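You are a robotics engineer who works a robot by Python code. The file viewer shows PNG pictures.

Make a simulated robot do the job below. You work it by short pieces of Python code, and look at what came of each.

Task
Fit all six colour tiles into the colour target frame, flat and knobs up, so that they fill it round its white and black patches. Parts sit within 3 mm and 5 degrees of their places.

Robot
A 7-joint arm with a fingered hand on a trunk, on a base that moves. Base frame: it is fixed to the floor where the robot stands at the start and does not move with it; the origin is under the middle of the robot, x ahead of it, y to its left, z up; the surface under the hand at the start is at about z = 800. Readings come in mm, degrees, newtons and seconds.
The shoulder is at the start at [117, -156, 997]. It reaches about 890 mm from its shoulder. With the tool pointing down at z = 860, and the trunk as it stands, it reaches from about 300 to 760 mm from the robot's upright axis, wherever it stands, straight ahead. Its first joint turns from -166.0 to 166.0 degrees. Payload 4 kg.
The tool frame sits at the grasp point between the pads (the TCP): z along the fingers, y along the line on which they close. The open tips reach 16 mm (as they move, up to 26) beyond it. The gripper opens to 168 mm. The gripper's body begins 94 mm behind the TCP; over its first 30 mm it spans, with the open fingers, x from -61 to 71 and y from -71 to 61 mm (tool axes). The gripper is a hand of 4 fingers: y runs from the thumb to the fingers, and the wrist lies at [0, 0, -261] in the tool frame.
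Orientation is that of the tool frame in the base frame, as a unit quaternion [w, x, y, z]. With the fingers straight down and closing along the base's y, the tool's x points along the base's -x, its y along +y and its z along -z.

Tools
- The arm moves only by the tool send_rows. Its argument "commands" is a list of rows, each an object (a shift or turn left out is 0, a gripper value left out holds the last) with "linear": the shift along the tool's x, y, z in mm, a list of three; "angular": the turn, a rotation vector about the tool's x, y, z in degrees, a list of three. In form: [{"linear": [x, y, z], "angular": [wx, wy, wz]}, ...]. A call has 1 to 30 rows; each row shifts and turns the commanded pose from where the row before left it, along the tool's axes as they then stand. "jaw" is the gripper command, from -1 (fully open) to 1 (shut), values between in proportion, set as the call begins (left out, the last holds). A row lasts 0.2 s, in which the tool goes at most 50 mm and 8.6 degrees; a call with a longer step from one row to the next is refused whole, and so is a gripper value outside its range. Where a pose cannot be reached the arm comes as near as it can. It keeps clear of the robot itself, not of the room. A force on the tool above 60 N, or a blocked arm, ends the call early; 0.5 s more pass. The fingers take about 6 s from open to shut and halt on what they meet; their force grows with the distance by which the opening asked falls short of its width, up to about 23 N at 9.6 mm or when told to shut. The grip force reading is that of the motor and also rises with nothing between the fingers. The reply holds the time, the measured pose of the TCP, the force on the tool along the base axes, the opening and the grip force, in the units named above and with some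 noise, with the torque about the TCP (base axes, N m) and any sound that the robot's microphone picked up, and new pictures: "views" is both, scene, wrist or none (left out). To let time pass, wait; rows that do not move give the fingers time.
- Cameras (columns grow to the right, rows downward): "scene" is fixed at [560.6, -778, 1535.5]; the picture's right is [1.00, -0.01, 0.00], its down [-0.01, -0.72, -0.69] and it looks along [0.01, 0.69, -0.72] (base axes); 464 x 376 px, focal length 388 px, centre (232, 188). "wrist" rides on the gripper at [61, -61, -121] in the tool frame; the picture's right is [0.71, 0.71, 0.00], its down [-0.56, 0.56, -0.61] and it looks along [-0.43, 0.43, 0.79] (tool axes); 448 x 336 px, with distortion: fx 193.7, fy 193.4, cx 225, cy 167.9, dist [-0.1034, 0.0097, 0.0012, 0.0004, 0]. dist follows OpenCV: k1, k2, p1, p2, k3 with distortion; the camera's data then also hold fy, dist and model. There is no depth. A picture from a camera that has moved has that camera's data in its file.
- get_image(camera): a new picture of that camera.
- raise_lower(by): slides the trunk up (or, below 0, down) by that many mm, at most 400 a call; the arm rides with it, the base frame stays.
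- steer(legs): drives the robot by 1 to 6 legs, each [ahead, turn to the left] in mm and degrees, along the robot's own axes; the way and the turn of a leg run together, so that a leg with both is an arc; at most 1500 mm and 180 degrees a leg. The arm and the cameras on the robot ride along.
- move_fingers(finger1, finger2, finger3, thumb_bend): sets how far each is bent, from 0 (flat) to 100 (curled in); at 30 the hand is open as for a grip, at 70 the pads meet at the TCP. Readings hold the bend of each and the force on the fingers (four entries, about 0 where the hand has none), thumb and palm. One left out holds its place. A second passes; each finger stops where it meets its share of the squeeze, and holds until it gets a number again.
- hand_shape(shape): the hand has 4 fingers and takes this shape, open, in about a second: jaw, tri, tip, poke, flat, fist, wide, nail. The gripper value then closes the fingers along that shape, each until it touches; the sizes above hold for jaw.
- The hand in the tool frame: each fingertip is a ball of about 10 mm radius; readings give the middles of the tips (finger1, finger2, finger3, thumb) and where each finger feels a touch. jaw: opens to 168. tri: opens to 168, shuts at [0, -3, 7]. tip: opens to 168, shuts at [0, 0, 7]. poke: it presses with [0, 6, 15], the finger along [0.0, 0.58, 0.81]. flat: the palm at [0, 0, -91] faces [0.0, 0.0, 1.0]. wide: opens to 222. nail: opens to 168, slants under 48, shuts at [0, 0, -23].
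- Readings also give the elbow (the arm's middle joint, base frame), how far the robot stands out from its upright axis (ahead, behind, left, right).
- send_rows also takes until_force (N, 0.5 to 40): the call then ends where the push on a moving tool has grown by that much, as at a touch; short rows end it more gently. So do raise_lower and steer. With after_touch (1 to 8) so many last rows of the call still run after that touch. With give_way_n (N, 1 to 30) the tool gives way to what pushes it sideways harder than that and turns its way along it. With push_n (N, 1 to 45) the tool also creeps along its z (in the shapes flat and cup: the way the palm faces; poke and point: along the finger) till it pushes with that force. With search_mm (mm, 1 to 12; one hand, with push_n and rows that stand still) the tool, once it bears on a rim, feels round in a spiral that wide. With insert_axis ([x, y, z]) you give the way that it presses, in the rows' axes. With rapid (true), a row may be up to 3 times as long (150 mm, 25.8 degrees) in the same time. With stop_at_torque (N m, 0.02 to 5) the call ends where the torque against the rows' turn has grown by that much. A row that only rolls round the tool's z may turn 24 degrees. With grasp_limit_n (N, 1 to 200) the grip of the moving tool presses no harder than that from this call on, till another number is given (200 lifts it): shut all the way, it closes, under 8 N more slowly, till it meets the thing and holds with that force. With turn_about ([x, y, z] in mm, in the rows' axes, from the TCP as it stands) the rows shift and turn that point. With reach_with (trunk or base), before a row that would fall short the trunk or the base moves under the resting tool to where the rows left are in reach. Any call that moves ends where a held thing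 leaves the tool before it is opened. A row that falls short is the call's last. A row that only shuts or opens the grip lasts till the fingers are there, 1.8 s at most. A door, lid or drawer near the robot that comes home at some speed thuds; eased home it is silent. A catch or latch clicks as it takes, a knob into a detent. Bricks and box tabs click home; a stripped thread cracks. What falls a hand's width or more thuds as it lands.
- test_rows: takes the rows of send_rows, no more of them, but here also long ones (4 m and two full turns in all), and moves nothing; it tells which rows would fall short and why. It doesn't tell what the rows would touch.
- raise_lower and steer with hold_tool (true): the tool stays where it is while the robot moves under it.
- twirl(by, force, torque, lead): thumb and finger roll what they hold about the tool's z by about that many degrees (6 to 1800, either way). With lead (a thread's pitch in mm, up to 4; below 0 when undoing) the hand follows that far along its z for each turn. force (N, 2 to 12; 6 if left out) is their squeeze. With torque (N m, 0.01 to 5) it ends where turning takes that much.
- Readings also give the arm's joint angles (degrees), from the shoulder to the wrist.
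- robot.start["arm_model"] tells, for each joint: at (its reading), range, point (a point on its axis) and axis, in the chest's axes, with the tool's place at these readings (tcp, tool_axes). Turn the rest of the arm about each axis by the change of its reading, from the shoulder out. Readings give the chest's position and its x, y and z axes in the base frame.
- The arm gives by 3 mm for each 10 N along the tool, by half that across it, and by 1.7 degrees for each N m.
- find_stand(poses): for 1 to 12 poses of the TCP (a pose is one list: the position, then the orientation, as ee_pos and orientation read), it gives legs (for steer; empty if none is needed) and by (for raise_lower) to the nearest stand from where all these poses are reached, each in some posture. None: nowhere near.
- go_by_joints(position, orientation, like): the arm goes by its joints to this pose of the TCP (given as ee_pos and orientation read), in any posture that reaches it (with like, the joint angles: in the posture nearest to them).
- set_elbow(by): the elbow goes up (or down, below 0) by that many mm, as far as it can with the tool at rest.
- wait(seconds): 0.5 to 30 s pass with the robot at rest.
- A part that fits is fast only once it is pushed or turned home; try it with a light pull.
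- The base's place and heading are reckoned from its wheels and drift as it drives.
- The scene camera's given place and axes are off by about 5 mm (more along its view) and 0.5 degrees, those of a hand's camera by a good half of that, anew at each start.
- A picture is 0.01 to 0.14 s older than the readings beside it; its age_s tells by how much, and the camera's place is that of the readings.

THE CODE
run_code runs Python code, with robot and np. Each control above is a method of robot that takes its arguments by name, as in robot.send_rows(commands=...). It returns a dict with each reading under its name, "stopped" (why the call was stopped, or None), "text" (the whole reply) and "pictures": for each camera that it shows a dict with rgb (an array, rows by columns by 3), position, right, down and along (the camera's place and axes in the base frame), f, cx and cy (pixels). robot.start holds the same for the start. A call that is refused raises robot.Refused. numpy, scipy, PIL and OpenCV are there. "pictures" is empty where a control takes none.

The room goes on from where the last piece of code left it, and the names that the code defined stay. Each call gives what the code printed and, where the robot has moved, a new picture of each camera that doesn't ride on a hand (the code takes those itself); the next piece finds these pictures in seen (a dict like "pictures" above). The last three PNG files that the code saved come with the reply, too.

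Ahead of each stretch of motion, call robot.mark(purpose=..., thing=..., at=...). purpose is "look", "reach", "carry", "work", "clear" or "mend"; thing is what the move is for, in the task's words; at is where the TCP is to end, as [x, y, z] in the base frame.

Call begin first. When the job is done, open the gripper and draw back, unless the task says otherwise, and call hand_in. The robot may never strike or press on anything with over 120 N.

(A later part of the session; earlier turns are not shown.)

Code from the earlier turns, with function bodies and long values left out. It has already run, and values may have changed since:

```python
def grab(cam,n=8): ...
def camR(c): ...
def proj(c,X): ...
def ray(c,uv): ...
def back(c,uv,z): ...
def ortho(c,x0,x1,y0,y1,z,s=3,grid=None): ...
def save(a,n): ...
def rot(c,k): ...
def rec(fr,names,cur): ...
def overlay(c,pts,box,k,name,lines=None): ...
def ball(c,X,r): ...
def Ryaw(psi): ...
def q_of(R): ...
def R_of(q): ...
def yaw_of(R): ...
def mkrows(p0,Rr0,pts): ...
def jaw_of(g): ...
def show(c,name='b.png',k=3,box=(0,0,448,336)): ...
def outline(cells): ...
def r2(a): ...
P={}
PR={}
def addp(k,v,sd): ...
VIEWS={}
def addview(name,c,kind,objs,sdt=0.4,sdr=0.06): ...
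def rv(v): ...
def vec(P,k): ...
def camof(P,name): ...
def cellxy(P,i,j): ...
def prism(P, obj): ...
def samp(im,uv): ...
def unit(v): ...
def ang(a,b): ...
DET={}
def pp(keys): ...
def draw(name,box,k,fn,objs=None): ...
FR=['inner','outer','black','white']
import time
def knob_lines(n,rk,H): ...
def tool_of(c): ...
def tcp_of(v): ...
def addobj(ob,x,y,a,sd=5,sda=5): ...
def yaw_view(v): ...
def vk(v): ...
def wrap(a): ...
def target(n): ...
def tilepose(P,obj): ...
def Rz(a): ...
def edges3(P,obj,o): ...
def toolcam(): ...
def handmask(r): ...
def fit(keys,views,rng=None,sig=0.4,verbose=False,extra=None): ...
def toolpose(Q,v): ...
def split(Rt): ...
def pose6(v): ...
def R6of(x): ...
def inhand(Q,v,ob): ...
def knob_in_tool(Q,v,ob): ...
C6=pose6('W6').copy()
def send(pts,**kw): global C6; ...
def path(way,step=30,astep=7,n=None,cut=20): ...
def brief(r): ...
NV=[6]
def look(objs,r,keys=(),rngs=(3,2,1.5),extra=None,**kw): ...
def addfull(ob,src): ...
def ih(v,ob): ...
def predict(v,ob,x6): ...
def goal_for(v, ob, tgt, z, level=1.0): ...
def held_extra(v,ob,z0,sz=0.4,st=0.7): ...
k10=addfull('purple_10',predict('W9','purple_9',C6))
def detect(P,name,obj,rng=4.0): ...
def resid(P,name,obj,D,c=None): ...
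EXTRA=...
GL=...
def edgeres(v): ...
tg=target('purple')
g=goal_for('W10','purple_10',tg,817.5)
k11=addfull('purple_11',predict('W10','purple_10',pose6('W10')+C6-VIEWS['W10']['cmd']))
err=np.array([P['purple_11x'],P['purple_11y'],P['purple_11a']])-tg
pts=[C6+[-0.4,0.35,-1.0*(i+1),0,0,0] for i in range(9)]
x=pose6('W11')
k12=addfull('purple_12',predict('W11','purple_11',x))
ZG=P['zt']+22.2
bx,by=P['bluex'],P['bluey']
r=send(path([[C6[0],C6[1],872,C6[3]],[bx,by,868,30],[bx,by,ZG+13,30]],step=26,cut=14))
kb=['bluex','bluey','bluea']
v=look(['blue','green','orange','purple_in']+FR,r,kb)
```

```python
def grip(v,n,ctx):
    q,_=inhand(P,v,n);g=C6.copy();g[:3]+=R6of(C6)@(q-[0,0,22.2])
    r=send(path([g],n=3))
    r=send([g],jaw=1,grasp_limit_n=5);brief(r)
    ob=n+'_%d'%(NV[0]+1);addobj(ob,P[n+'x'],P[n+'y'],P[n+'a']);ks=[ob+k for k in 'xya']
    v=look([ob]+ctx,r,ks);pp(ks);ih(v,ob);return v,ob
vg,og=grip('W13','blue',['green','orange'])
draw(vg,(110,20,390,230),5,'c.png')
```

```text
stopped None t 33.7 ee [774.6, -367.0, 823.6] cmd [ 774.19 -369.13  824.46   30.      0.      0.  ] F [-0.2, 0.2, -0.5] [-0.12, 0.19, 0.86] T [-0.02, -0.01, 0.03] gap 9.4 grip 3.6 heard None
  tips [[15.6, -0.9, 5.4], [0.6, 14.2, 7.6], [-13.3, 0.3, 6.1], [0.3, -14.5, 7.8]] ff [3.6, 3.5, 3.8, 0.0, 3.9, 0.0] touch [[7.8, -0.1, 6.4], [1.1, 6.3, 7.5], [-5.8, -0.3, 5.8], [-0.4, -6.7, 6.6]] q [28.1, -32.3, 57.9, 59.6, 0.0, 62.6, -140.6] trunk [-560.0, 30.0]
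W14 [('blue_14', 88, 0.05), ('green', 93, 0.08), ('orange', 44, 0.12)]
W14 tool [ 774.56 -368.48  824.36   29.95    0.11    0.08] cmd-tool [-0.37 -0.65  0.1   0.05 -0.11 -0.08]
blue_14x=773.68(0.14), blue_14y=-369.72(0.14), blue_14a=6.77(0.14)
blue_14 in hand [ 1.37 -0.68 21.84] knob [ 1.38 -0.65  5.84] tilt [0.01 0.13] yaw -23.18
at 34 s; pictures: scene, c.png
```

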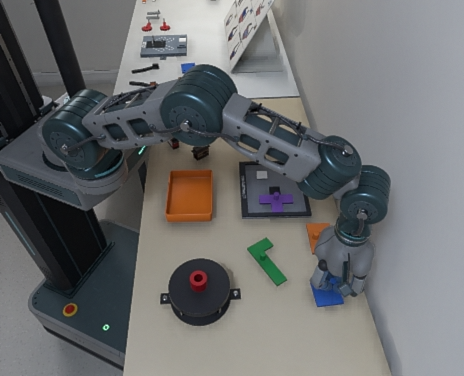

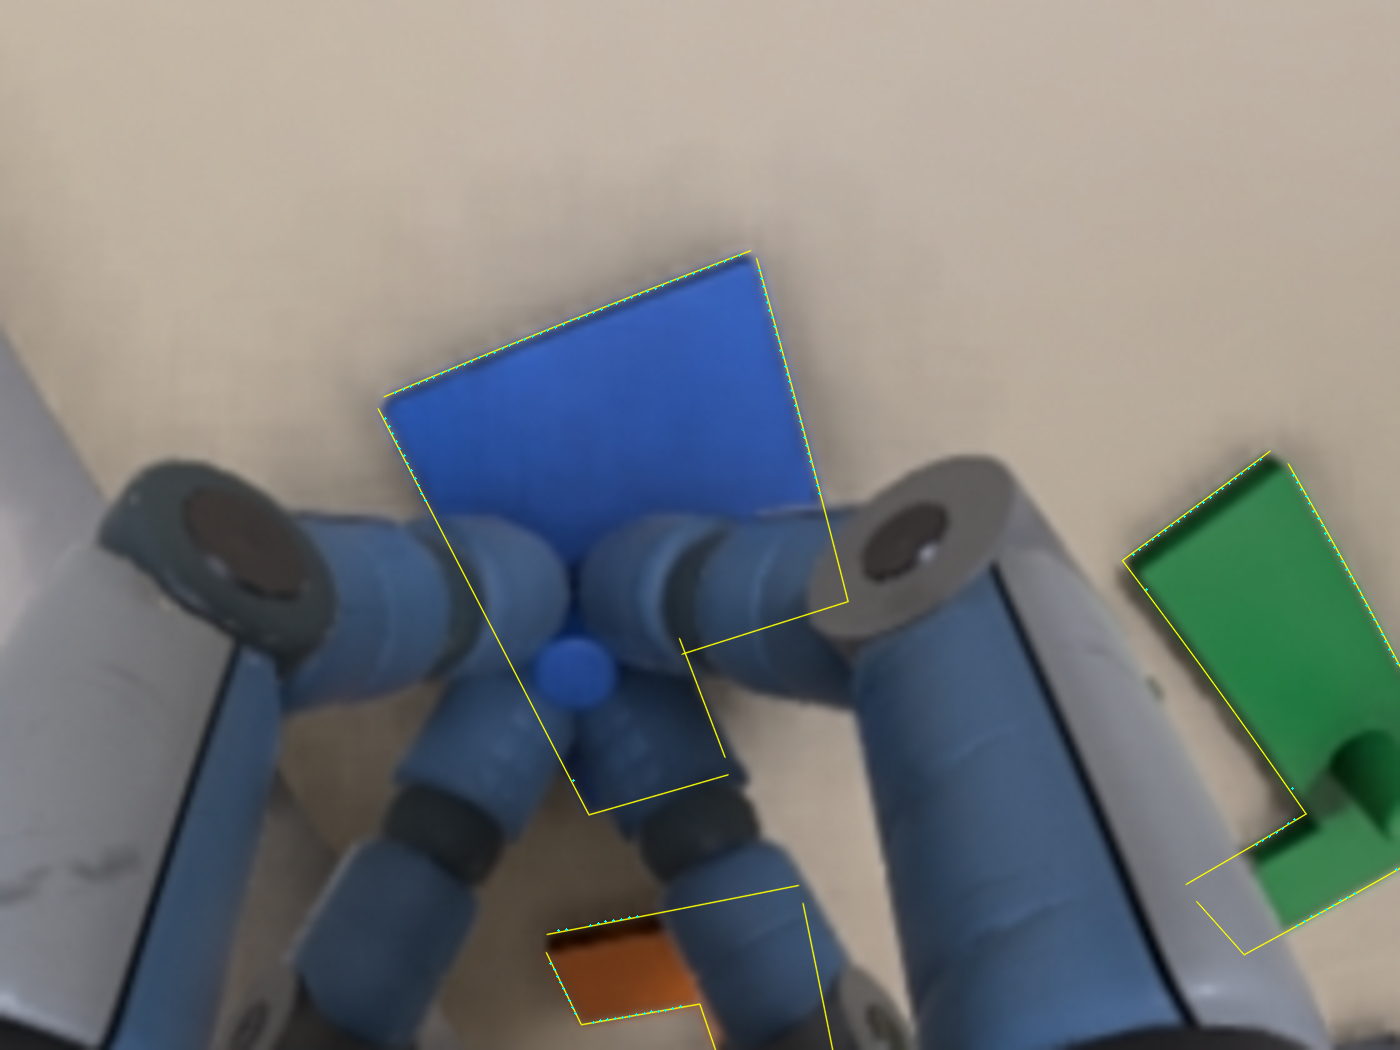

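```python
def held2(v,ob,pv,pob,sk=0.5,sz=0.35,st=1.0):
    k0=knob_in_tool(P,pv,pob);t0=np.degrees(inhand(P,pv,pob)[1][:2,2])
    def f(Q):
        q,Rq=inhand(Q,v,ob);k=q+Rq[:,2]*16
        return np.r_[(k-k0)/[sk,sk,sz],(np.degrees(Rq[:2,2])-t0)/st]
    return [f]
HELD=[vg,og]
def lookheld(r,ctx,rngs=(4,3,2,1.5),**kw):
    pv,pob=HELD;n=pob.split('_')[0];ob=n+'_%d'%(NV[0]+1);v='W%d'%(NV[0]+1)
    p,Rt=tool_of(grab('wrist',1));ks=addfull(ob,predict(pv,pob,np.r_[p,split(Rt)]))
    for k in ks[-2:]: PR[k]=(P[k],10)
    look([ob]+ctx,r,ks,rngs=rngs,extra=held2(v,ob,pv,pob,**kw));pp(ks);ih(v,ob);HELD[:]=[v,ob]
    tg=target(n);e=np.array([P[ob+'x']-tg[0],P[ob+'y']-tg[1],wrap(P[ob+'a']-tg[2]),P[ob+'z']-P['zt']-P['zf']]);print('err x,y,a,z',e);return e
tg=target('blue')
robot.mark(purpose='carry',thing='blue tile',at=[float(tg[0]),float(tg[1]),832.5])
r=send(path([C6+[0,0,22,0,0,0]],n=4));brief(r)
e=lookheld(r,['green','orange'],st=2,sz=1)
edgeres(HELD[0])
draw(HELD[0],(110,20,390,230),5,'a.png')
k=knob_in_tool(P,*HELD)
if r['stopped'] is None and abs(k[2]-5.9)<0.9 and np.abs(np.degrees(inhand(P,*HELD)[1][:2,2])).max()<2.5:
    g=goal_for(*HELD,tg,821)
    r=send(path([[C6[0],C6[1],862,C6[3]],[g[0],g[1],864,g[3]],g],step=26,cut=10));brief(r)
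    e=lookheld(r,['purple_in','orange','yellow']+FR);edgeres(HELD[0])
    draw(HELD[0],(90,0,410,240),4,'c.png')
```

```text
stopped None t 34.9 ee [775.2, -367.8, 845.8] cmd [ 774.19 -369.13  846.46   30.      0.      0.  ] F [-0.4, -0.1, -0.5] None T [-0.03, -0.01, -0.01] gap 10.5 grip 4.0 heard None
  tips [[15.6, -0.9, 5.4], [0.6, 14.2, 7.6], [-11.8, 0.4, 7.2], [0.2, -13.8, 5.4]] ff [4.0, 3.0, 4.5, 0.0, 2.9, 0.0] touch [[7.7, 0.2, 6.8], [0.8, 6.4, 6.3], [-5.2, -0.1, 7.0], [0.8, -7.1, 6.2]] q [27.9, -32.0, 55.5, 59.4, 0.0, 65.1, -140.7] trunk [-560.0, 30.0]
W15 [('blue_15', 89, 0.05), ('green', 97, 0.09), ('orange', 48, 0.13)]
W15 tool [ 774.37 -368.41  845.89   29.98    0.09    0.1 ] cmd-tool [-0.18 -0.72  0.57  0.02 -0.09 -0.1 ]
blue_15x=773.28(0.18), blue_15y=-369.71(0.17), blue_15z=823.91(0.47), blue_15a=6.72(0.21), blue_15tx=-0.31(0.78), blue_15ty=0.32(0.96)
blue_15 in hand [ 1.58 -0.63 21.98] knob [ 1.47 -0.56  5.98] tilt [-0.39  0.24] yaw -23.26
err x,y,a,z [  68.26 -288.72   95.8    13.38]
   blue_15 [(0, 46, 0.01), (1, 14, 0.03), (5, 29, 0.02)]
   green [(0, 46, -0.05), (1, 19, 0.12), (2, 4, -2.18), (3, 6, -0.03), (5, 22, 0.08)]
   orange [(0, 7, -0.43), (1, 9, -0.15), (2, 9, -0.14), (4, 8, -0.13), (5, 7, -0.12), (6, 8, -0.09)]
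stopped None t 38.8 ee [705.5, -79.6, 842.9] cmd [705.93 -80.41 843.55 -65.8    0.     0.  ] F [0.0, 0.1, -0.3] None T [0.03, 0.02, 0.01] gap 9.8 grip 5.1 heard None
  tips [[15.6, -0.9, 5.4], [-0.4, 13.1, 7.0], [-12.2, -0.5, 6.3], [0.2, -13.8, 5.4]] ff [4.8, 4.3, 5.0, 0.0, 4.5, 0.0] touch [[8.0, 0.0, 6.5], [0.1, 4.9, 5.9], [-5.6, -0.5, 5.4], [-0.2, -6.7, 5.8]] q [17.9, -55.5, 31.9, 103.0, -0.2, 45.1, -11.8] trunk [-560.0, 30.0]
W16 [('blue_16', 88, 0.21), ('purple_in', 52, 0.21), ('yellow', 45, 0.07), ('inner', 43, 0.16), ('outer', 137, 0.17), ('black', 10, 0.35), ('white', 49, 0.18)]
W16 tool [705.18 -81.29 843.06 -65.7   -0.03  -0.04] cmd-tool [ 0.76  0.88  0.48 -0.1   0.03  0.04]
blue_16x=703.85(0.11), blue_16y=-79.84(0.12), blue_16z=820.95(0.30), blue_16a=-87.81(0.21), blue_16tx=-0.91(0.81), blue_16ty=0.04(0.61)
blue_16 in hand [ 1.89 -0.63 22.12] knob [ 2.1  -0.51  6.12] tilt [0.77 0.44] yaw -22.11
err x,y,a,z [-1.18  1.15  1.28 10.41]
   blue_16 [(0, 45, 0.03), (1, 13, 0.05), (5, 30, 0.01)]
   purple_in [(0, 20, 0.06), (1, 6, -0.66), (2, 6, -0.13), (6, 2, 0.04), (7, 18, 0.57)]
   yellow [(0, 25, 0.01), (1, 20, 0.15)]
   inner [(2, 43, -0.15)]
   outer [(0, 46, 0.02), (1, 7, 0.2), (2, 46, -0.45), (3, 38, -0.04)]
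   black [(3, 10, -0.35)]
   white [(0, 16, -0.12), (2, 16, 0.2), (3, 17, 0.2)]
at 39 s; pictures: scene, a.png, c.png
```

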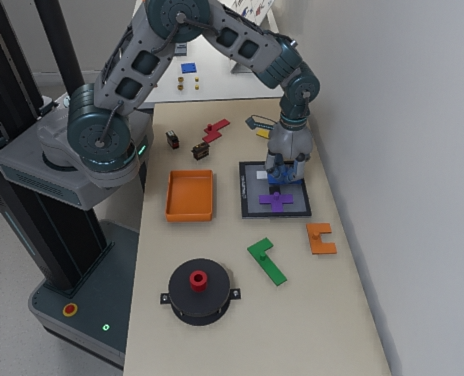

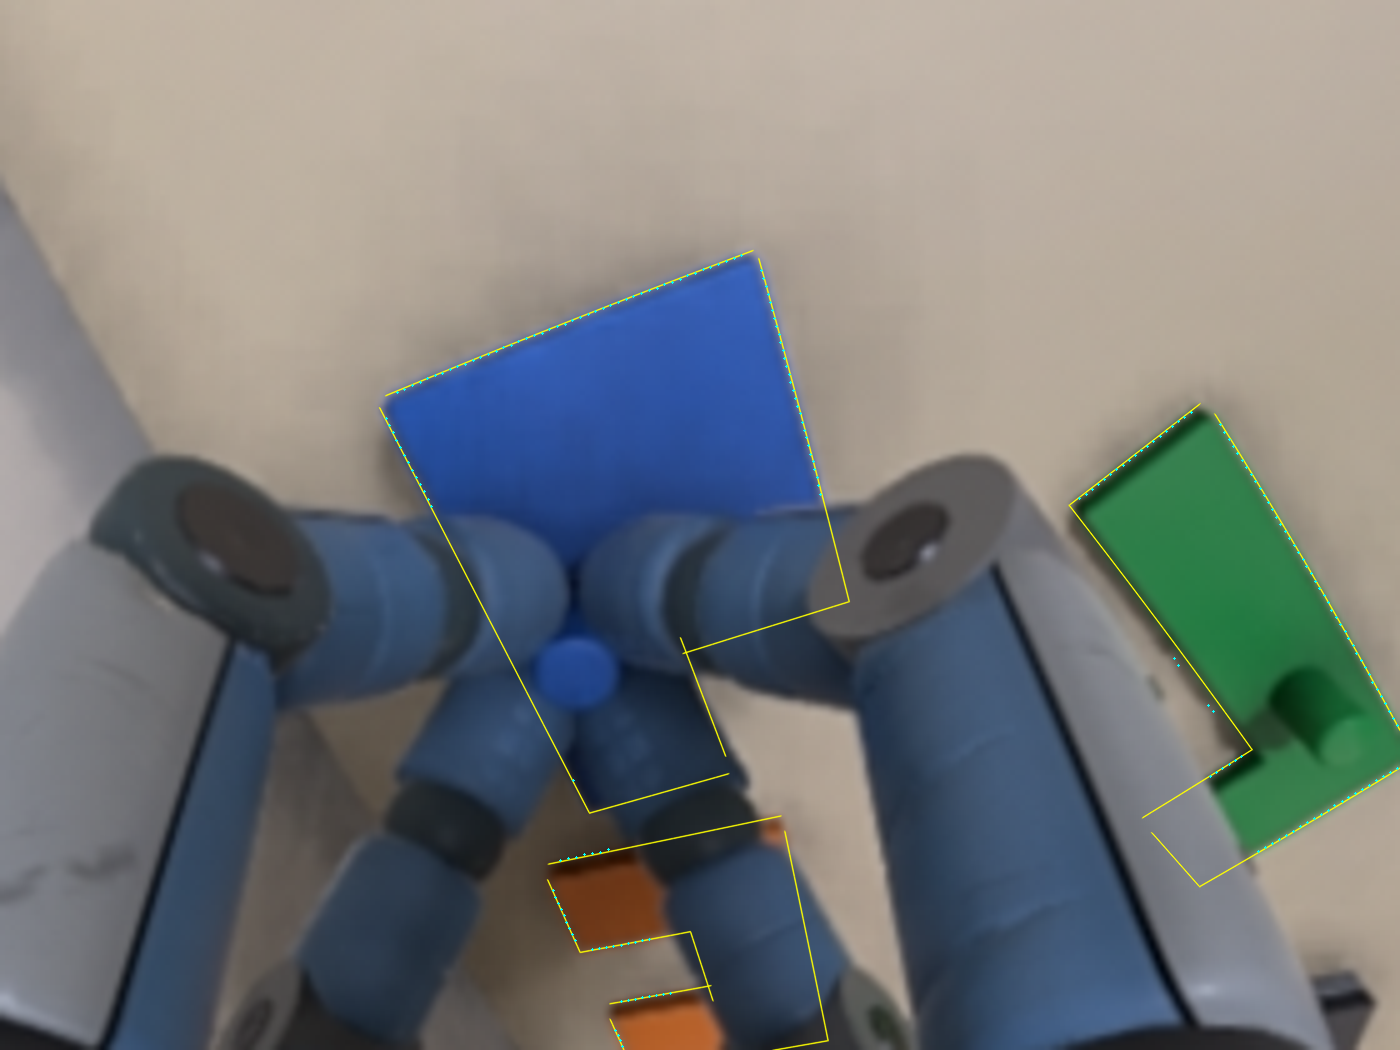

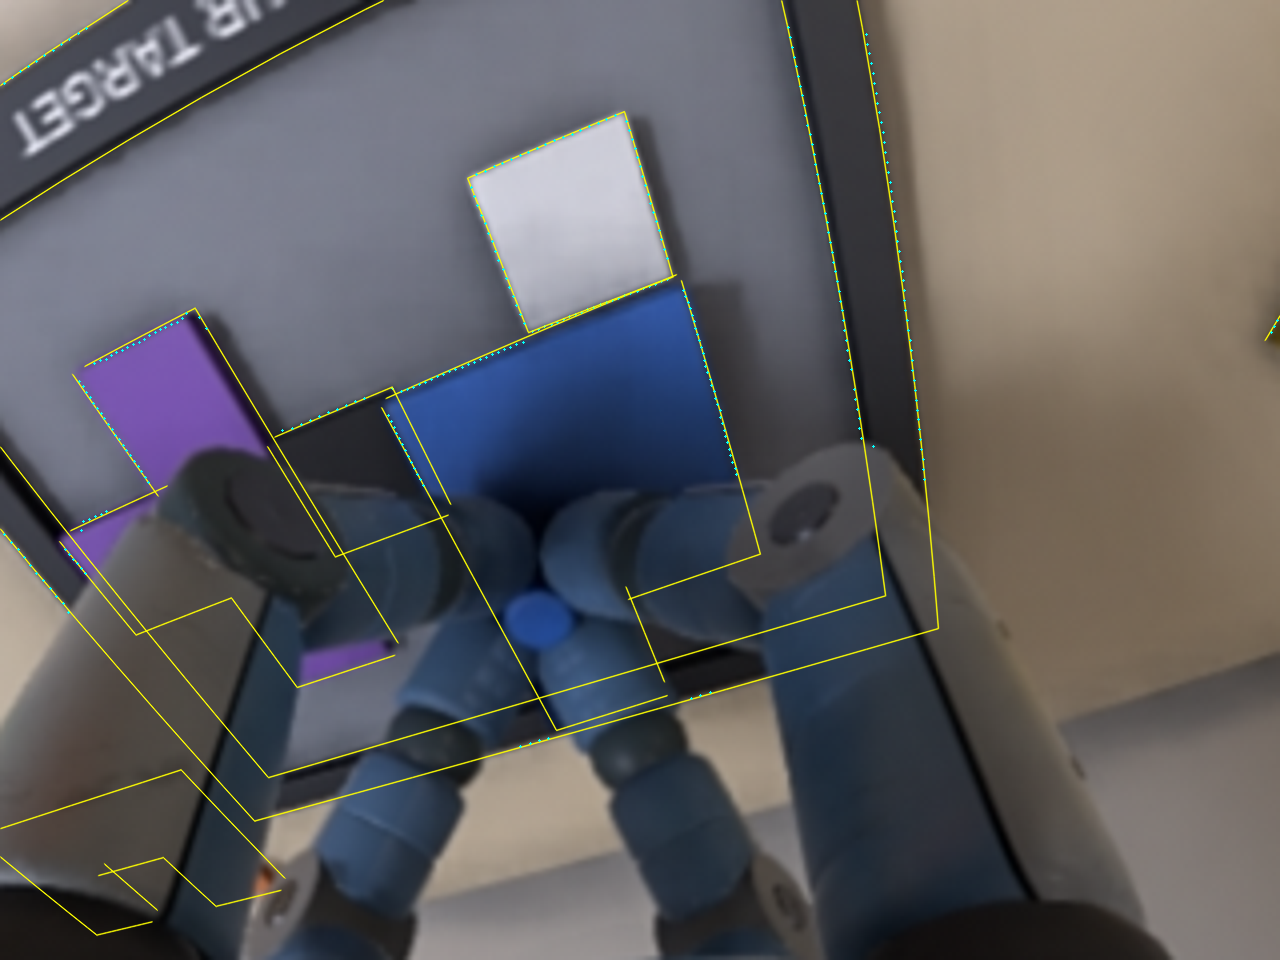

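```python
EXTRA=[lambda Q:knob_in_tool(Q,'W5','purple_g')[:2]/0.8]
def loose(v,ob,z0):
    def f(Q):
        q,Rq=inhand(Q,v,ob);return np.r_[(q[2]-z0)/0.4,np.degrees(Rq[:2,2])/0.8]
    return f
for v_,o_ in[('W8','purple_8'),('W9','purple_9'),('W10','purple_10'),('W11','purple_11'),('W12','purple_12'),('W15','blue_15'),('W16','blue_16')]: EXTRA.append(loose(v_,o_,22.2 if o_[0]=='p' else 22.0))
PR['purple_inx']=(P['purple_inx'],1.0)
VIEWS['W16']['skip']={('outer',2)};DET['W16','outer']=detect(P,'W16','outer',1.5)
t0=time.time();fit(list(P),list(VIEWS),extra=EXTRA);print(time.time()-t0)
pp(GL);pp(['blue_16'+k for k in('x','y','z','a','tx','ty')]);print(target('blue'));ih(*HELD)
def inerr(n):
    t=target(n);return np.array([P[n+'_inx']-t[0],P[n+'_iny']-t[1],wrap(P[n+'_ina']-t[2])])
print(inerr('purple'));edgeres('W16')
c=dict(VIEWS['W16']['c']);c['rgb']=255*(c['rgb']/255)**0.6;show(c,'a.png',8,(100,15,280,135))
```

```text
28.008405208587646
fx=677.16(0.39), fy=-95.14(0.32), fa=1.00(0.07), zt=802.27(0.27), zf=8.04(0.05), hw=5.04(0.04), hp=5.00(0.05), h=4.98(0.03), pitch=28.00(0.01), c=0.41(0.02), cp=0.45(0.04), cw=0.36(0.08), wl=15.99(0.10), wb=9.99(0.13), wr=9.81(0.11), wt=9.75(0.11), bw=-0.11(0.02), bf=-0.07(0.02), wr0=0.20(0.04), wr1=-0.12(0.05), wr2=0.40(0.06), wt0=0.41(0.33), wt1=2.31(0.31), wt2=5.57(0.28)
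blue_16x=703.72(0.41), blue_16y=-79.32(0.34), blue_16z=821.26(0.39), blue_16a=-87.60(0.21), blue_16tx=-0.93(0.72), blue_16ty=-0.05(0.61)
[704.91 -80.66 271.  ]
blue_16 in hand [ 1.81 -0.73 22.08] knob [ 2.07 -0.63  6.08] tilt [0.92 0.35] yaw -22.01
[ 0.71  0.04 -0.39]
   blue_16 [(0, 45, 0.03), (1, 13, 0.02), (5, 30, 0.02)]
   purple_in [(0, 20, 0.0), (1, 6, -0.54), (2, 6, -0.03), (6, 2, 0.17), (7, 18, 0.06)]
   yellow [(0, 25, 0.02), (1, 20, 0.07)]
   inner [(2, 43, 0.02)]
   outer [(0, 46, -0.01), (1, 7, 0.02), (3, 38, 0.02)]
   black [(3, 10, -0.14)]
   white [(0, 16, -0.04), (2, 16, 0.02), (3, 17, 0.07)]
at 39 s; pictures: a.png
```

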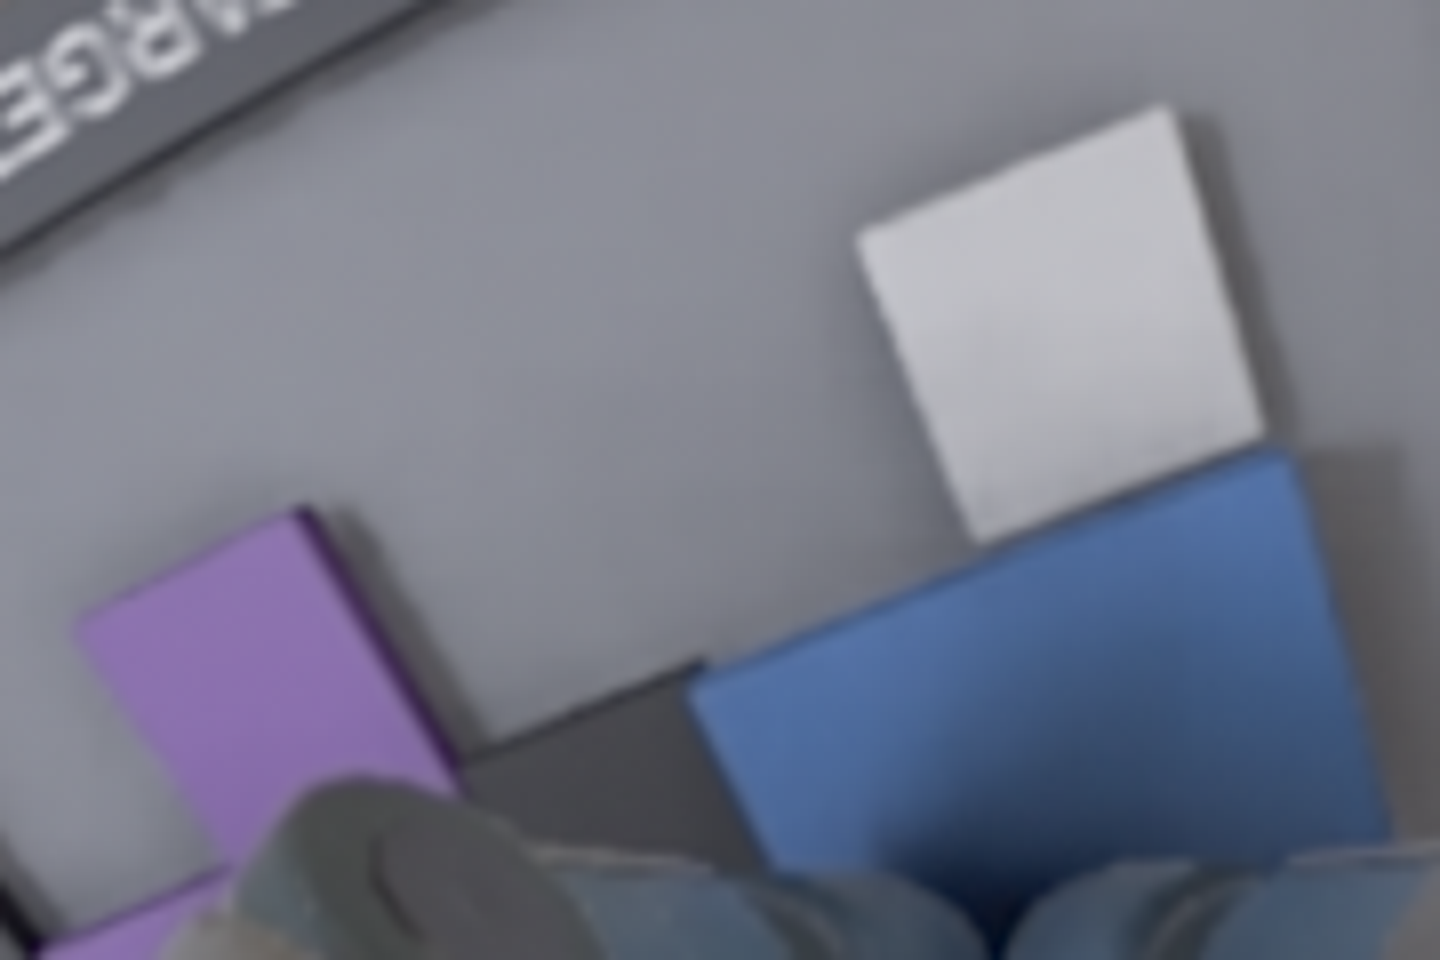

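```python
PR['cw']=(0.4,0.05);PR['cp']=(0.4,0.03)
def lower(d=(0,0,0),f=2.5):
    global C6
    z0=C6[2];zt0=pose6(HELD[0])[2];h=P[HELD[1]+'z']-P['zt']-P['zf'];n=int(np.ceil(h+2))
    r=send([C6+[d[0],d[1],-1.0*(i+1),d[2],0,0] for i in range(n)],until_force=f)
    if r['stopped']: C6[2]=z0+(tool_of(grab('wrist',1))[0][2]+r['ee_pos'][2]+0.4)/2-zt0-0.3
    brief(r);return r
tg=target('blue');ctx=['purple_in','yellow']+FR
_look=look
def look(objs,r,keys=(),**kw):
    kw.setdefault('skip',{('outer',2)} if grab('wrist',1)['position'][1]>-110 else set());return _look(objs,r,keys,**kw)
r=send(path([goal_for(*HELD,tg,817.6)],n=3))
e=lookheld(r,ctx,sk=0.25,sz=0.15,st=0.4);edgeres(HELD[0])
if np.abs(e[:2]).max()<0.7 and abs(e[2])<0.6:
    r=lower(-0.8*e[:3]);e=lookheld(r,ctx);edgeres(HELD[0])
draw(HELD[0],(90,0,410,240),4,'c.png')
```

```text
W17 [('blue_17', 67, 0.09), ('purple_in', 51, 0.08), ('yellow', 33, 0.07), ('inner', 41, 0.09), ('outer', 94, 0.06), ('black', 11, 0.06), ('white', 66, 0.08)]
W17 tool [706.75 -81.84 839.42 -67.14   0.09   0.06] cmd-tool [ 0.38  0.09  0.47 -0.07 -0.09 -0.06]
blue_17x=705.59(0.09), blue_17y=-80.89(0.11), blue_17z=817.41(0.15), blue_17a=-90.26(0.21), blue_17tx=-0.98(0.37), blue_17ty=0.09(0.33)
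blue_17 in hand [ 1.28 -0.69 22.01] knob [ 1.56 -0.57  6.02] tilt [0.97 0.45] yaw -23.12
err x,y,a,z [ 0.68 -0.23 -1.25  7.09]
   blue_17 [(0, 25, 0.03), (1, 13, -0.08), (5, 29, -0.04)]
   purple_in [(0, 20, 0.06), (1, 6, -0.52), (2, 5, 0.02), (6, 2, 0.05), (7, 18, -0.02)]
   yellow [(0, 17, 0.03), (1, 16, 0.05)]
   inner [(2, 41, 0.05)]
   outer [(0, 47, -0.03), (1, 9, 0.01), (3, 38, 0.04)]
   black [(3, 11, -0.06)]
   white [(0, 17, -0.05), (1, 15, 0.13), (2, 17, -0.01), (3, 17, 0.07)]
at 40 s; pictures: scene, c.png
```

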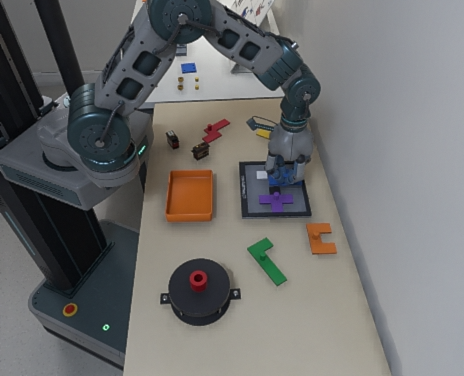

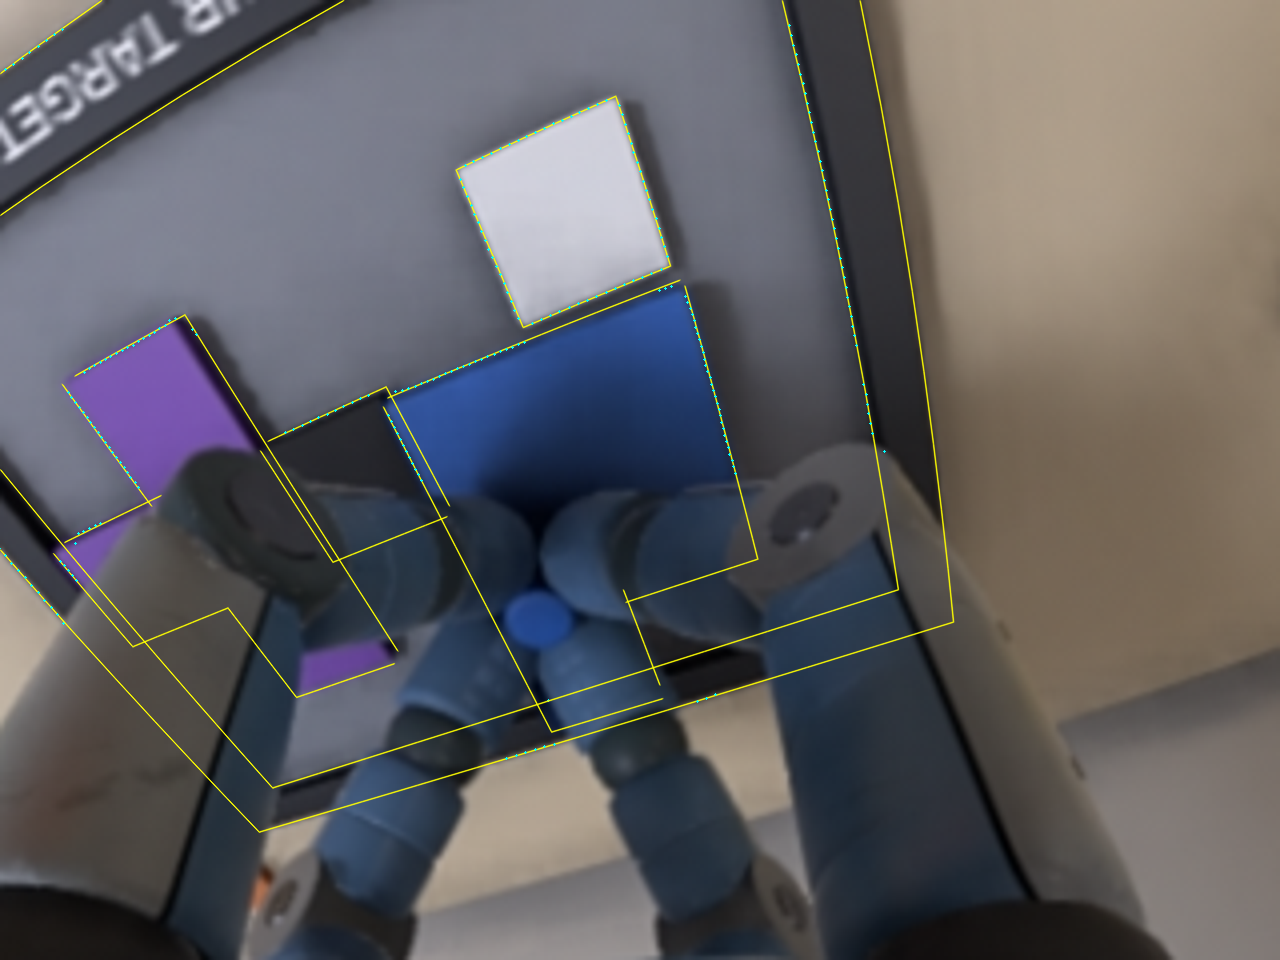

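```python
def held2(v,ob,pv,pob,sk=0.15,sz=0.15,st=0.3,sa=0.12):
    k0=knob_in_tool(P,pv,pob);M=inhand(P,pv,pob)[1];t0=np.degrees(M[:2,2]);a0=np.degrees(np.arctan2(M[1,0],-M[0,0]))
    def f(Q):
        q,Rq=inhand(Q,v,ob);k=q+Rq[:,2]*16
        return np.r_[(k-k0)/[sk,sk,sz],(np.degrees(Rq[:2,2])-t0)/st,wrap(np.degrees(np.arctan2(Rq[1,0],-Rq[0,0]))-a0)/sa]
    return [f]
REF=['W14','blue_14']
def herr():
    ob=HELD[1];tg=target(ob.split('_')[0]);return np.array([P[ob+'x']-tg[0],P[ob+'y']-tg[1],wrap(P[ob+'a']-tg[2]),P[ob+'z']-P['zt']-P['zf']])
def lookheld(r,ctx,rngs=(3,2,1.5),**kw):
    pv,pob=REF;n=pob.split('_')[0];ob=n+'_%d'%(NV[0]+1);v='W%d'%(NV[0]+1)
    p,Rt=tool_of(grab('wrist',1));ks=addfull(ob,predict(pv,pob,np.r_[p,split(Rt)]))
    for k in ks[-2:]: PR[k]=(P[k],10)
    look([ob]+ctx,r,ks,rngs=rngs,extra=held2(v,ob,pv,pob,**kw));ih(v,ob);HELD[:]=[v,ob]
    e=herr();print('err x,y,a,z',e,'tilt',P[ob+'tx'],P[ob+'ty']);edgeres(v);return e
VIEWS['W16']['skip'].add(('blue_16',0));DET['W16','blue_16']=detect(P,'W16','blue_16',1.5)
ih('W14','blue_14');ih('W15','blue_15')
fit(vk('W17')+['blue_17'+k for k in('x','y','z','a','tx','ty')],['W17'],extra=held2('W17','blue_17',*REF,sk=0.25));ih(*HELD);e=herr();print(e);edgeres('W17')
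r=send([C6+[-0.85*e[0],-0.85*e[1],-0.7,-e[2],0,0]])
e=lookheld(r,ctx,sk=0.25)
if np.abs(e[:2]).max()<0.6 and abs(e[2])<0.5:
    r=lower(-0.7*e[:3]);e=lookheld(r,ctx,sk=0.3,sa=0.3,st=1)
draw(HELD[0],(90,0,410,240),4,'c.png')
```

```text
blue_14 in hand [ 1.29 -0.77 21.91] knob [ 1.31 -0.74  5.91] tilt [0.05 0.11] yaw -23.09
blue_15 in hand [ 1.49 -0.73 21.95] knob [ 1.44 -0.67  5.95] tilt [-0.19  0.23] yaw -23.20
blue_17 in hand [ 1.29 -0.72 21.91] knob [ 1.29 -0.7   5.91] tilt [-0.02  0.06] yaw -23.13
[ 0.65 -0.23 -1.26  7.2 ]
   blue_17 [(0, 25, 0.01), (1, 13, -0.02), (5, 29, -0.04)]
   purple_in [(0, 20, 0.06), (1, 6, -0.52), (2, 5, 0.02), (6, 2, 0.05), (7, 18, -0.02)]
   yellow [(0, 17, 0.03), (1, 16, 0.05)]
   inner [(2, 41, 0.05)]
   outer [(0, 47, -0.03), (1, 9, 0.02), (3, 38, 0.04)]
   black [(3, 11, -0.06)]
   white [(0, 17, -0.05), (1, 15, 0.13), (2, 17, -0.01), (3, 17, 0.07)]
W18 [('blue_18', 64, 0.07), ('purple_in', 55, 0.09), ('yellow', 39, 0.06), ('inner', 41, 0.07), ('outer', 92, 0.04), ('black', 11, 0.09), ('white', 51, 0.06)]
W18 tool [706.79 -81.76 839.36 -66.07   0.08   0.02] cmd-tool [-0.21  0.2  -0.17  0.13 -0.08 -0.02]
blue_18 in hand [ 1.29 -0.83 21.9 ] knob [ 1.3 -0.8  5.9] tilt [0.03 0.1 ] yaw -23.08
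err x,y,a,z [ 0.59 -0.22 -0.15  7.14] tilt 0.011172536023613787 0.10495194011485458
   blue_18 [(0, 21, -0.01), (1, 14, -0.03), (5, 29, -0.04)]
   purple_in [(0, 21, 0.06), (1, 8, -0.5), (2, 7, -0.01), (6, 2, 0.22), (7, 17, 0.07)]
   yellow [(0, 22, -0.01), (1, 17, 0.06)]
   inner [(2, 41, 0.05)]
   outer [(0, 48, -0.01), (1, 7, 0.03), (3, 37, 0.01)]
   black [(3, 11, -0.09)]
   white [(0, 17, -0.04), (2, 17, 0.02), (3, 17, 0.03)]
stopped stopped in row 10: the force on the tool changed by as much as was asked; the commanded pose now lies on the row's line, as far along as the tool got t 43.3 ee [705.6, -80.5, 832.3] cmd [706.16 -81.4  831.85 -65.84   0.     0.  ] F [0.5, -0.3, 1.7] None T [0.0, -0.03, 0.02] gap 10.0 grip 5.1 heard None
  tips [[14.5, 0.6, 7.1], [0.3, 13.8, 6.5], [-12.2, -0.5, 6.3], [0.2, -13.8, 5.4]] ff [4.6, 5.6, 4.6, 0.1, 4.7, 0.0] touch [[8.0, 0.1, 7.1], [-0.2, 8.2, 9.2], [-5.2, 0.0, 5.8], [-0.3, -7.0, 5.9]] q [17.7, -55.1, 33.5, 103.1, -0.2, 43.4, -11.4] trunk [-561.0, 29.0]
W19 [('blue_19', 89, 0.12), ('purple_in', 63, 0.1), ('yellow', 28, 0.05), ('inner', 46, 0.08), ('outer', 97, 0.07), ('black', 12, 0.1), ('white', 51, 0.05)]
W19 tool [705.99 -81.52 832.01 -66.11   0.12  -0.04] cmd-tool [ 0.18  0.12 -0.16  0.27 -0.12  0.04]
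blue_19 in hand [ 1.23 -0.69 21.88] knob [ 1.01 -0.77  5.88] tilt [-0.78 -0.3 ] yaw -23.18
err x,y,a,z [-0.04  0.03 -0.29 -0.19] tilt 0.9532007551250359 0.011222449613341502
   blue_19 [(0, 46, 0.02), (1, 14, -0.05), (5, 29, 0.03)]
   purple_in [(0, 21, -0.05), (1, 9, -0.56), (2, 8, -0.08), (5, 4, 0.37), (6, 2, 0.18), (7, 19, 0.02)]
   yellow [(0, 15, 0.0), (1, 13, 0.07)]
   inner [(1, 4, 0.04), (2, 42, 0.06)]
   outer [(0, 49, -0.01), (1, 10, 0.05), (3, 38, 0.07)]
   black [(3, 12, -0.1)]
   white [(0, 16, -0.01), (2, 17, 0.07), (3, 18, 0.01)]
at 43 s; pictures: scene, c.png
```

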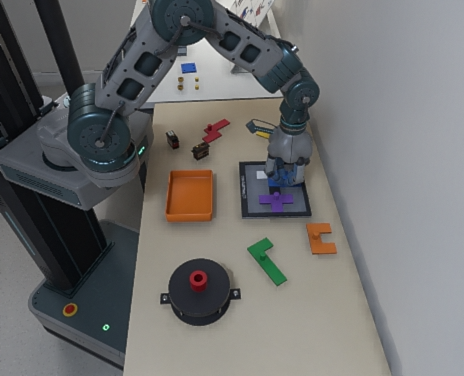

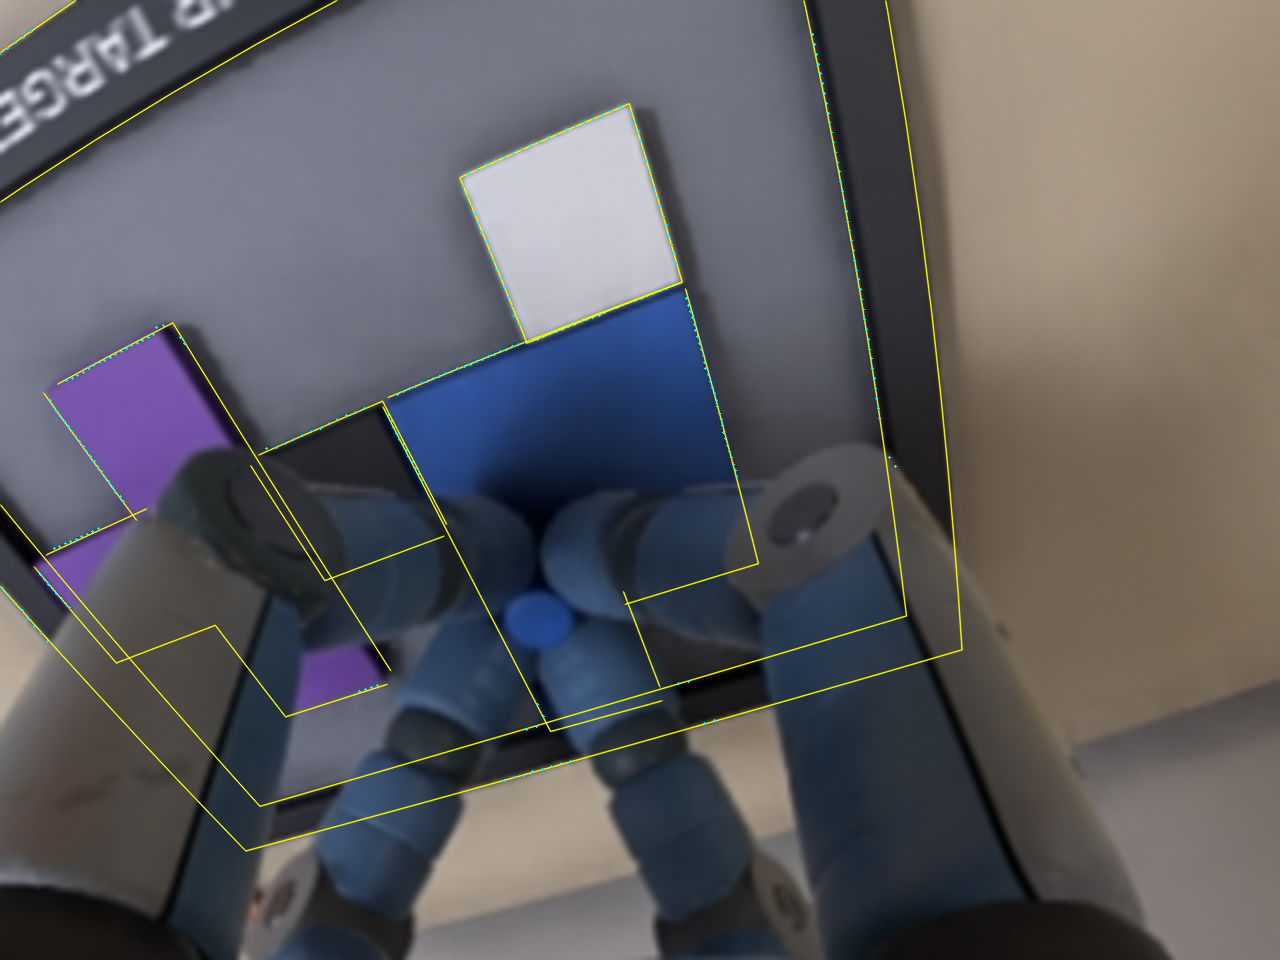

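```python
def release(n):
    ob=HELD[1];addobj(n+'_in',P[ob+'x'],P[ob+'y'],P[ob+'a'],0.4,0.4)
    robot.mark(purpose='clear',thing=n+' tile',at=[float(C6[0]),float(C6[1]),868])
    r=send([C6.copy()],jaw=jaw_of(26));brief(r)
def reach(n,psi,ctx,zt=872,step=26):
    x,y=P[n+'x'],P[n+'y']
    robot.mark(purpose='reach',thing=n+' tile',at=[x,y,ZG])
    r=send(path([[C6[0],C6[1],zt,C6[3]],[x,y,zt-4,psi],[x,y,ZG+13,psi]],step=step,cut=14));brief(r)
    ks=[n+k for k in 'xya'];v=look([n]+ctx,r,ks);pp(ks);ih(v,n);edgeres(v);return v
release('blue')
v=reach('orange',-135,['green','purple_in','blue_in']+FR)
draw(v,(0,0,448,336),3,'c.png')
```

```text
stopped None t 44.6 ee [705.7, -80.3, 832.3] cmd [706.16 -81.4  831.85 -65.84   0.     0.  ] F [-0.3, -0.3, -1.1] [0.21, 0.04, 0.88] T [0.0, -0.02, -0.01] gap 27.4 grip 0.0 heard None
  tips [[23.1, -0.2, 6.1], [0.0, 22.5, 6.8], [-21.3, 0.2, 6.4], [0.1, -21.9, 5.3]] ff [0.1, 0.1, 0.0, 0.0, 0.1, 0.0] touch None q [17.7, -55.1, 33.5, 103.1, -0.2, 43.4, -11.4] trunk [-561.0, 29.0]
stopped None t 47.9 ee [759.3, -248.3, 836.0] cmd [ 758.48 -249.89  837.72 -135.      0.      0.  ] F [0.1, 0.9, -0.3] None T [0.01, -0.01, 0.01] gap 26.2 grip 0.0 heard None
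  tips [[22.3, -0.6, 6.7], [1.1, 22.3, 7.5], [-22.7, 0.4, 6.2], [0.1, -23.1, 7.0]] ff [0.1, 0.0, 0.0, 0.0, 0.1, 0.0] touch None q [16.7, -30.8, 41.4, 87.5, 0.1, 50.9, 34.0] trunk [-561.0, 29.0]
W20 [('orange', 86, 0.1), ('green', 11, 0.05), ('purple_in', 30, 0.09), ('outer', 79, 0.08)]
W20 tool [ 758.37 -250.77  836.61 -134.97   -0.08   -0.07] cmd-tool [ 0.11  0.88  1.1  -0.03  0.08  0.07]
orangex=758.44(0.21), orangey=-249.73(0.09), orangea=1.82(0.12)
orange in hand [ 0.78 -0.74 34.34] knob [ 0.78 -0.71 18.34] tilt [-0.    0.11] yaw 136.79
   orange [(0, 8, -0.17), (1, 9, 0.03), (5, 17, -0.09), (6, 31, -0.01), (7, 21, -0.06)]
   green [(0, 7, -0.01), (5, 4, -0.89)]
   purple_in [(0, 2, -0.6), (1, 26, 0.02), (3, 2, -1.64)]
   outer [(0, 79, 0.03)]
at 48 s; pictures: scene, c.png
```

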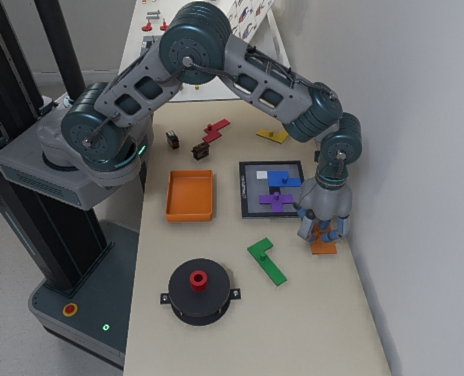

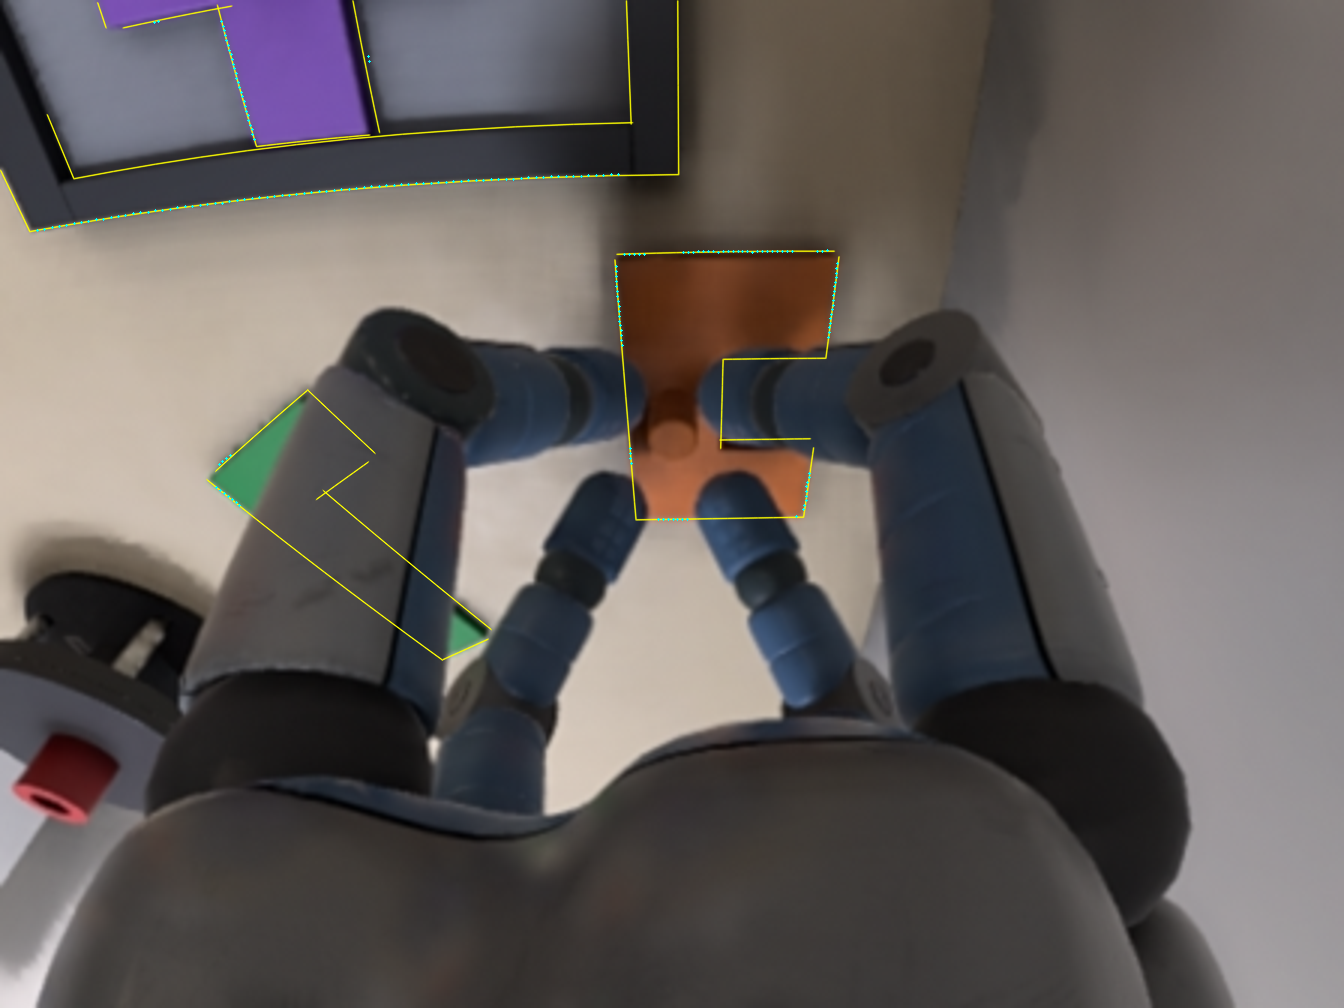

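```python
vg,og=grip(v,'orange',['green','purple_in']+FR);edgeres(vg)
REF[:]=[vg,og];HELD[:]=[vg,og]
draw(vg,(110,20,390,230),5,'c.png')
_prism=prism
def prism(P,obj): return _prism(P,'outer' if obj=='outerb' else obj)
for v_ in ['W3','W4','W7','W8','W9']:
    D=detect(P,v_,'outerb',2);D=D[D[:,0]==0]
    if len(D): print(v_,len(D),np.median(resid(P,v_,'outerb',D)),np.std(resid(P,v_,'outerb',D)))
```

```text
stopped None t 50.0 ee [757.7, -247.9, 825.6] cmd [ 758.51 -248.81  825.58 -135.      0.      0.  ] F [0.8, -0.3, 0.2] [-0.24, 0.11, 0.28] T [-0.04, -0.01, 0.0] gap 7.2 grip 3.8 heard None
  tips [[12.6, 0.2, 6.5], [-1.2, 14.0, 7.0], [-14.7, 0.2, 6.7], [0.3, -13.3, 7.3]] ff [3.4, 4.3, 2.5, 0.1, 4.6, 0.0] touch [[5.6, 0.2, 7.5], [1.0, 7.6, 6.6], [-6.3, -0.8, 6.8], [-0.1, -5.3, 6.5]] q [16.5, -30.8, 42.8, 87.8, 0.2, 49.3, 34.1] trunk [-561.0, 29.0]
W21 [('orange_21', 69, 0.07), ('green', 15, 0.05), ('purple_in', 36, 0.06), ('outer', 79, 0.09)]
W21 tool [ 758.85 -249.12  825.5  -134.89   -0.14   -0.21] cmd-tool [-0.34  0.31  0.08 -0.11  0.14  0.21]
orange_21x=758.58(0.24), orange_21y=-249.73(0.10), orange_21a=1.75(0.21)
orange_21 in hand [-0.65  0.15 23.23] knob [-0.63  0.22  7.23] tilt [0.05 0.25] yaw 136.64
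   orange_21 [(0, 5, -0.22), (5, 17, 0.02), (6, 30, -0.03), (7, 17, -0.04)]
   green [(0, 13, -0.04), (5, 2, -0.84)]
   purple_in [(0, 1, -0.49), (1, 29, -0.02), (2, 6, 0.07)]
   outer [(0, 79, 0.0)]
W3 1 0.8669968141690867 0.0
W7 12 1.0802406264917317 0.13054037327860557
W8 9 1.1478467142657374 0.073085433565532
W9 15 0.5299961982743095 0.5987315150796721
at 50 s; pictures: scene, c.png
```

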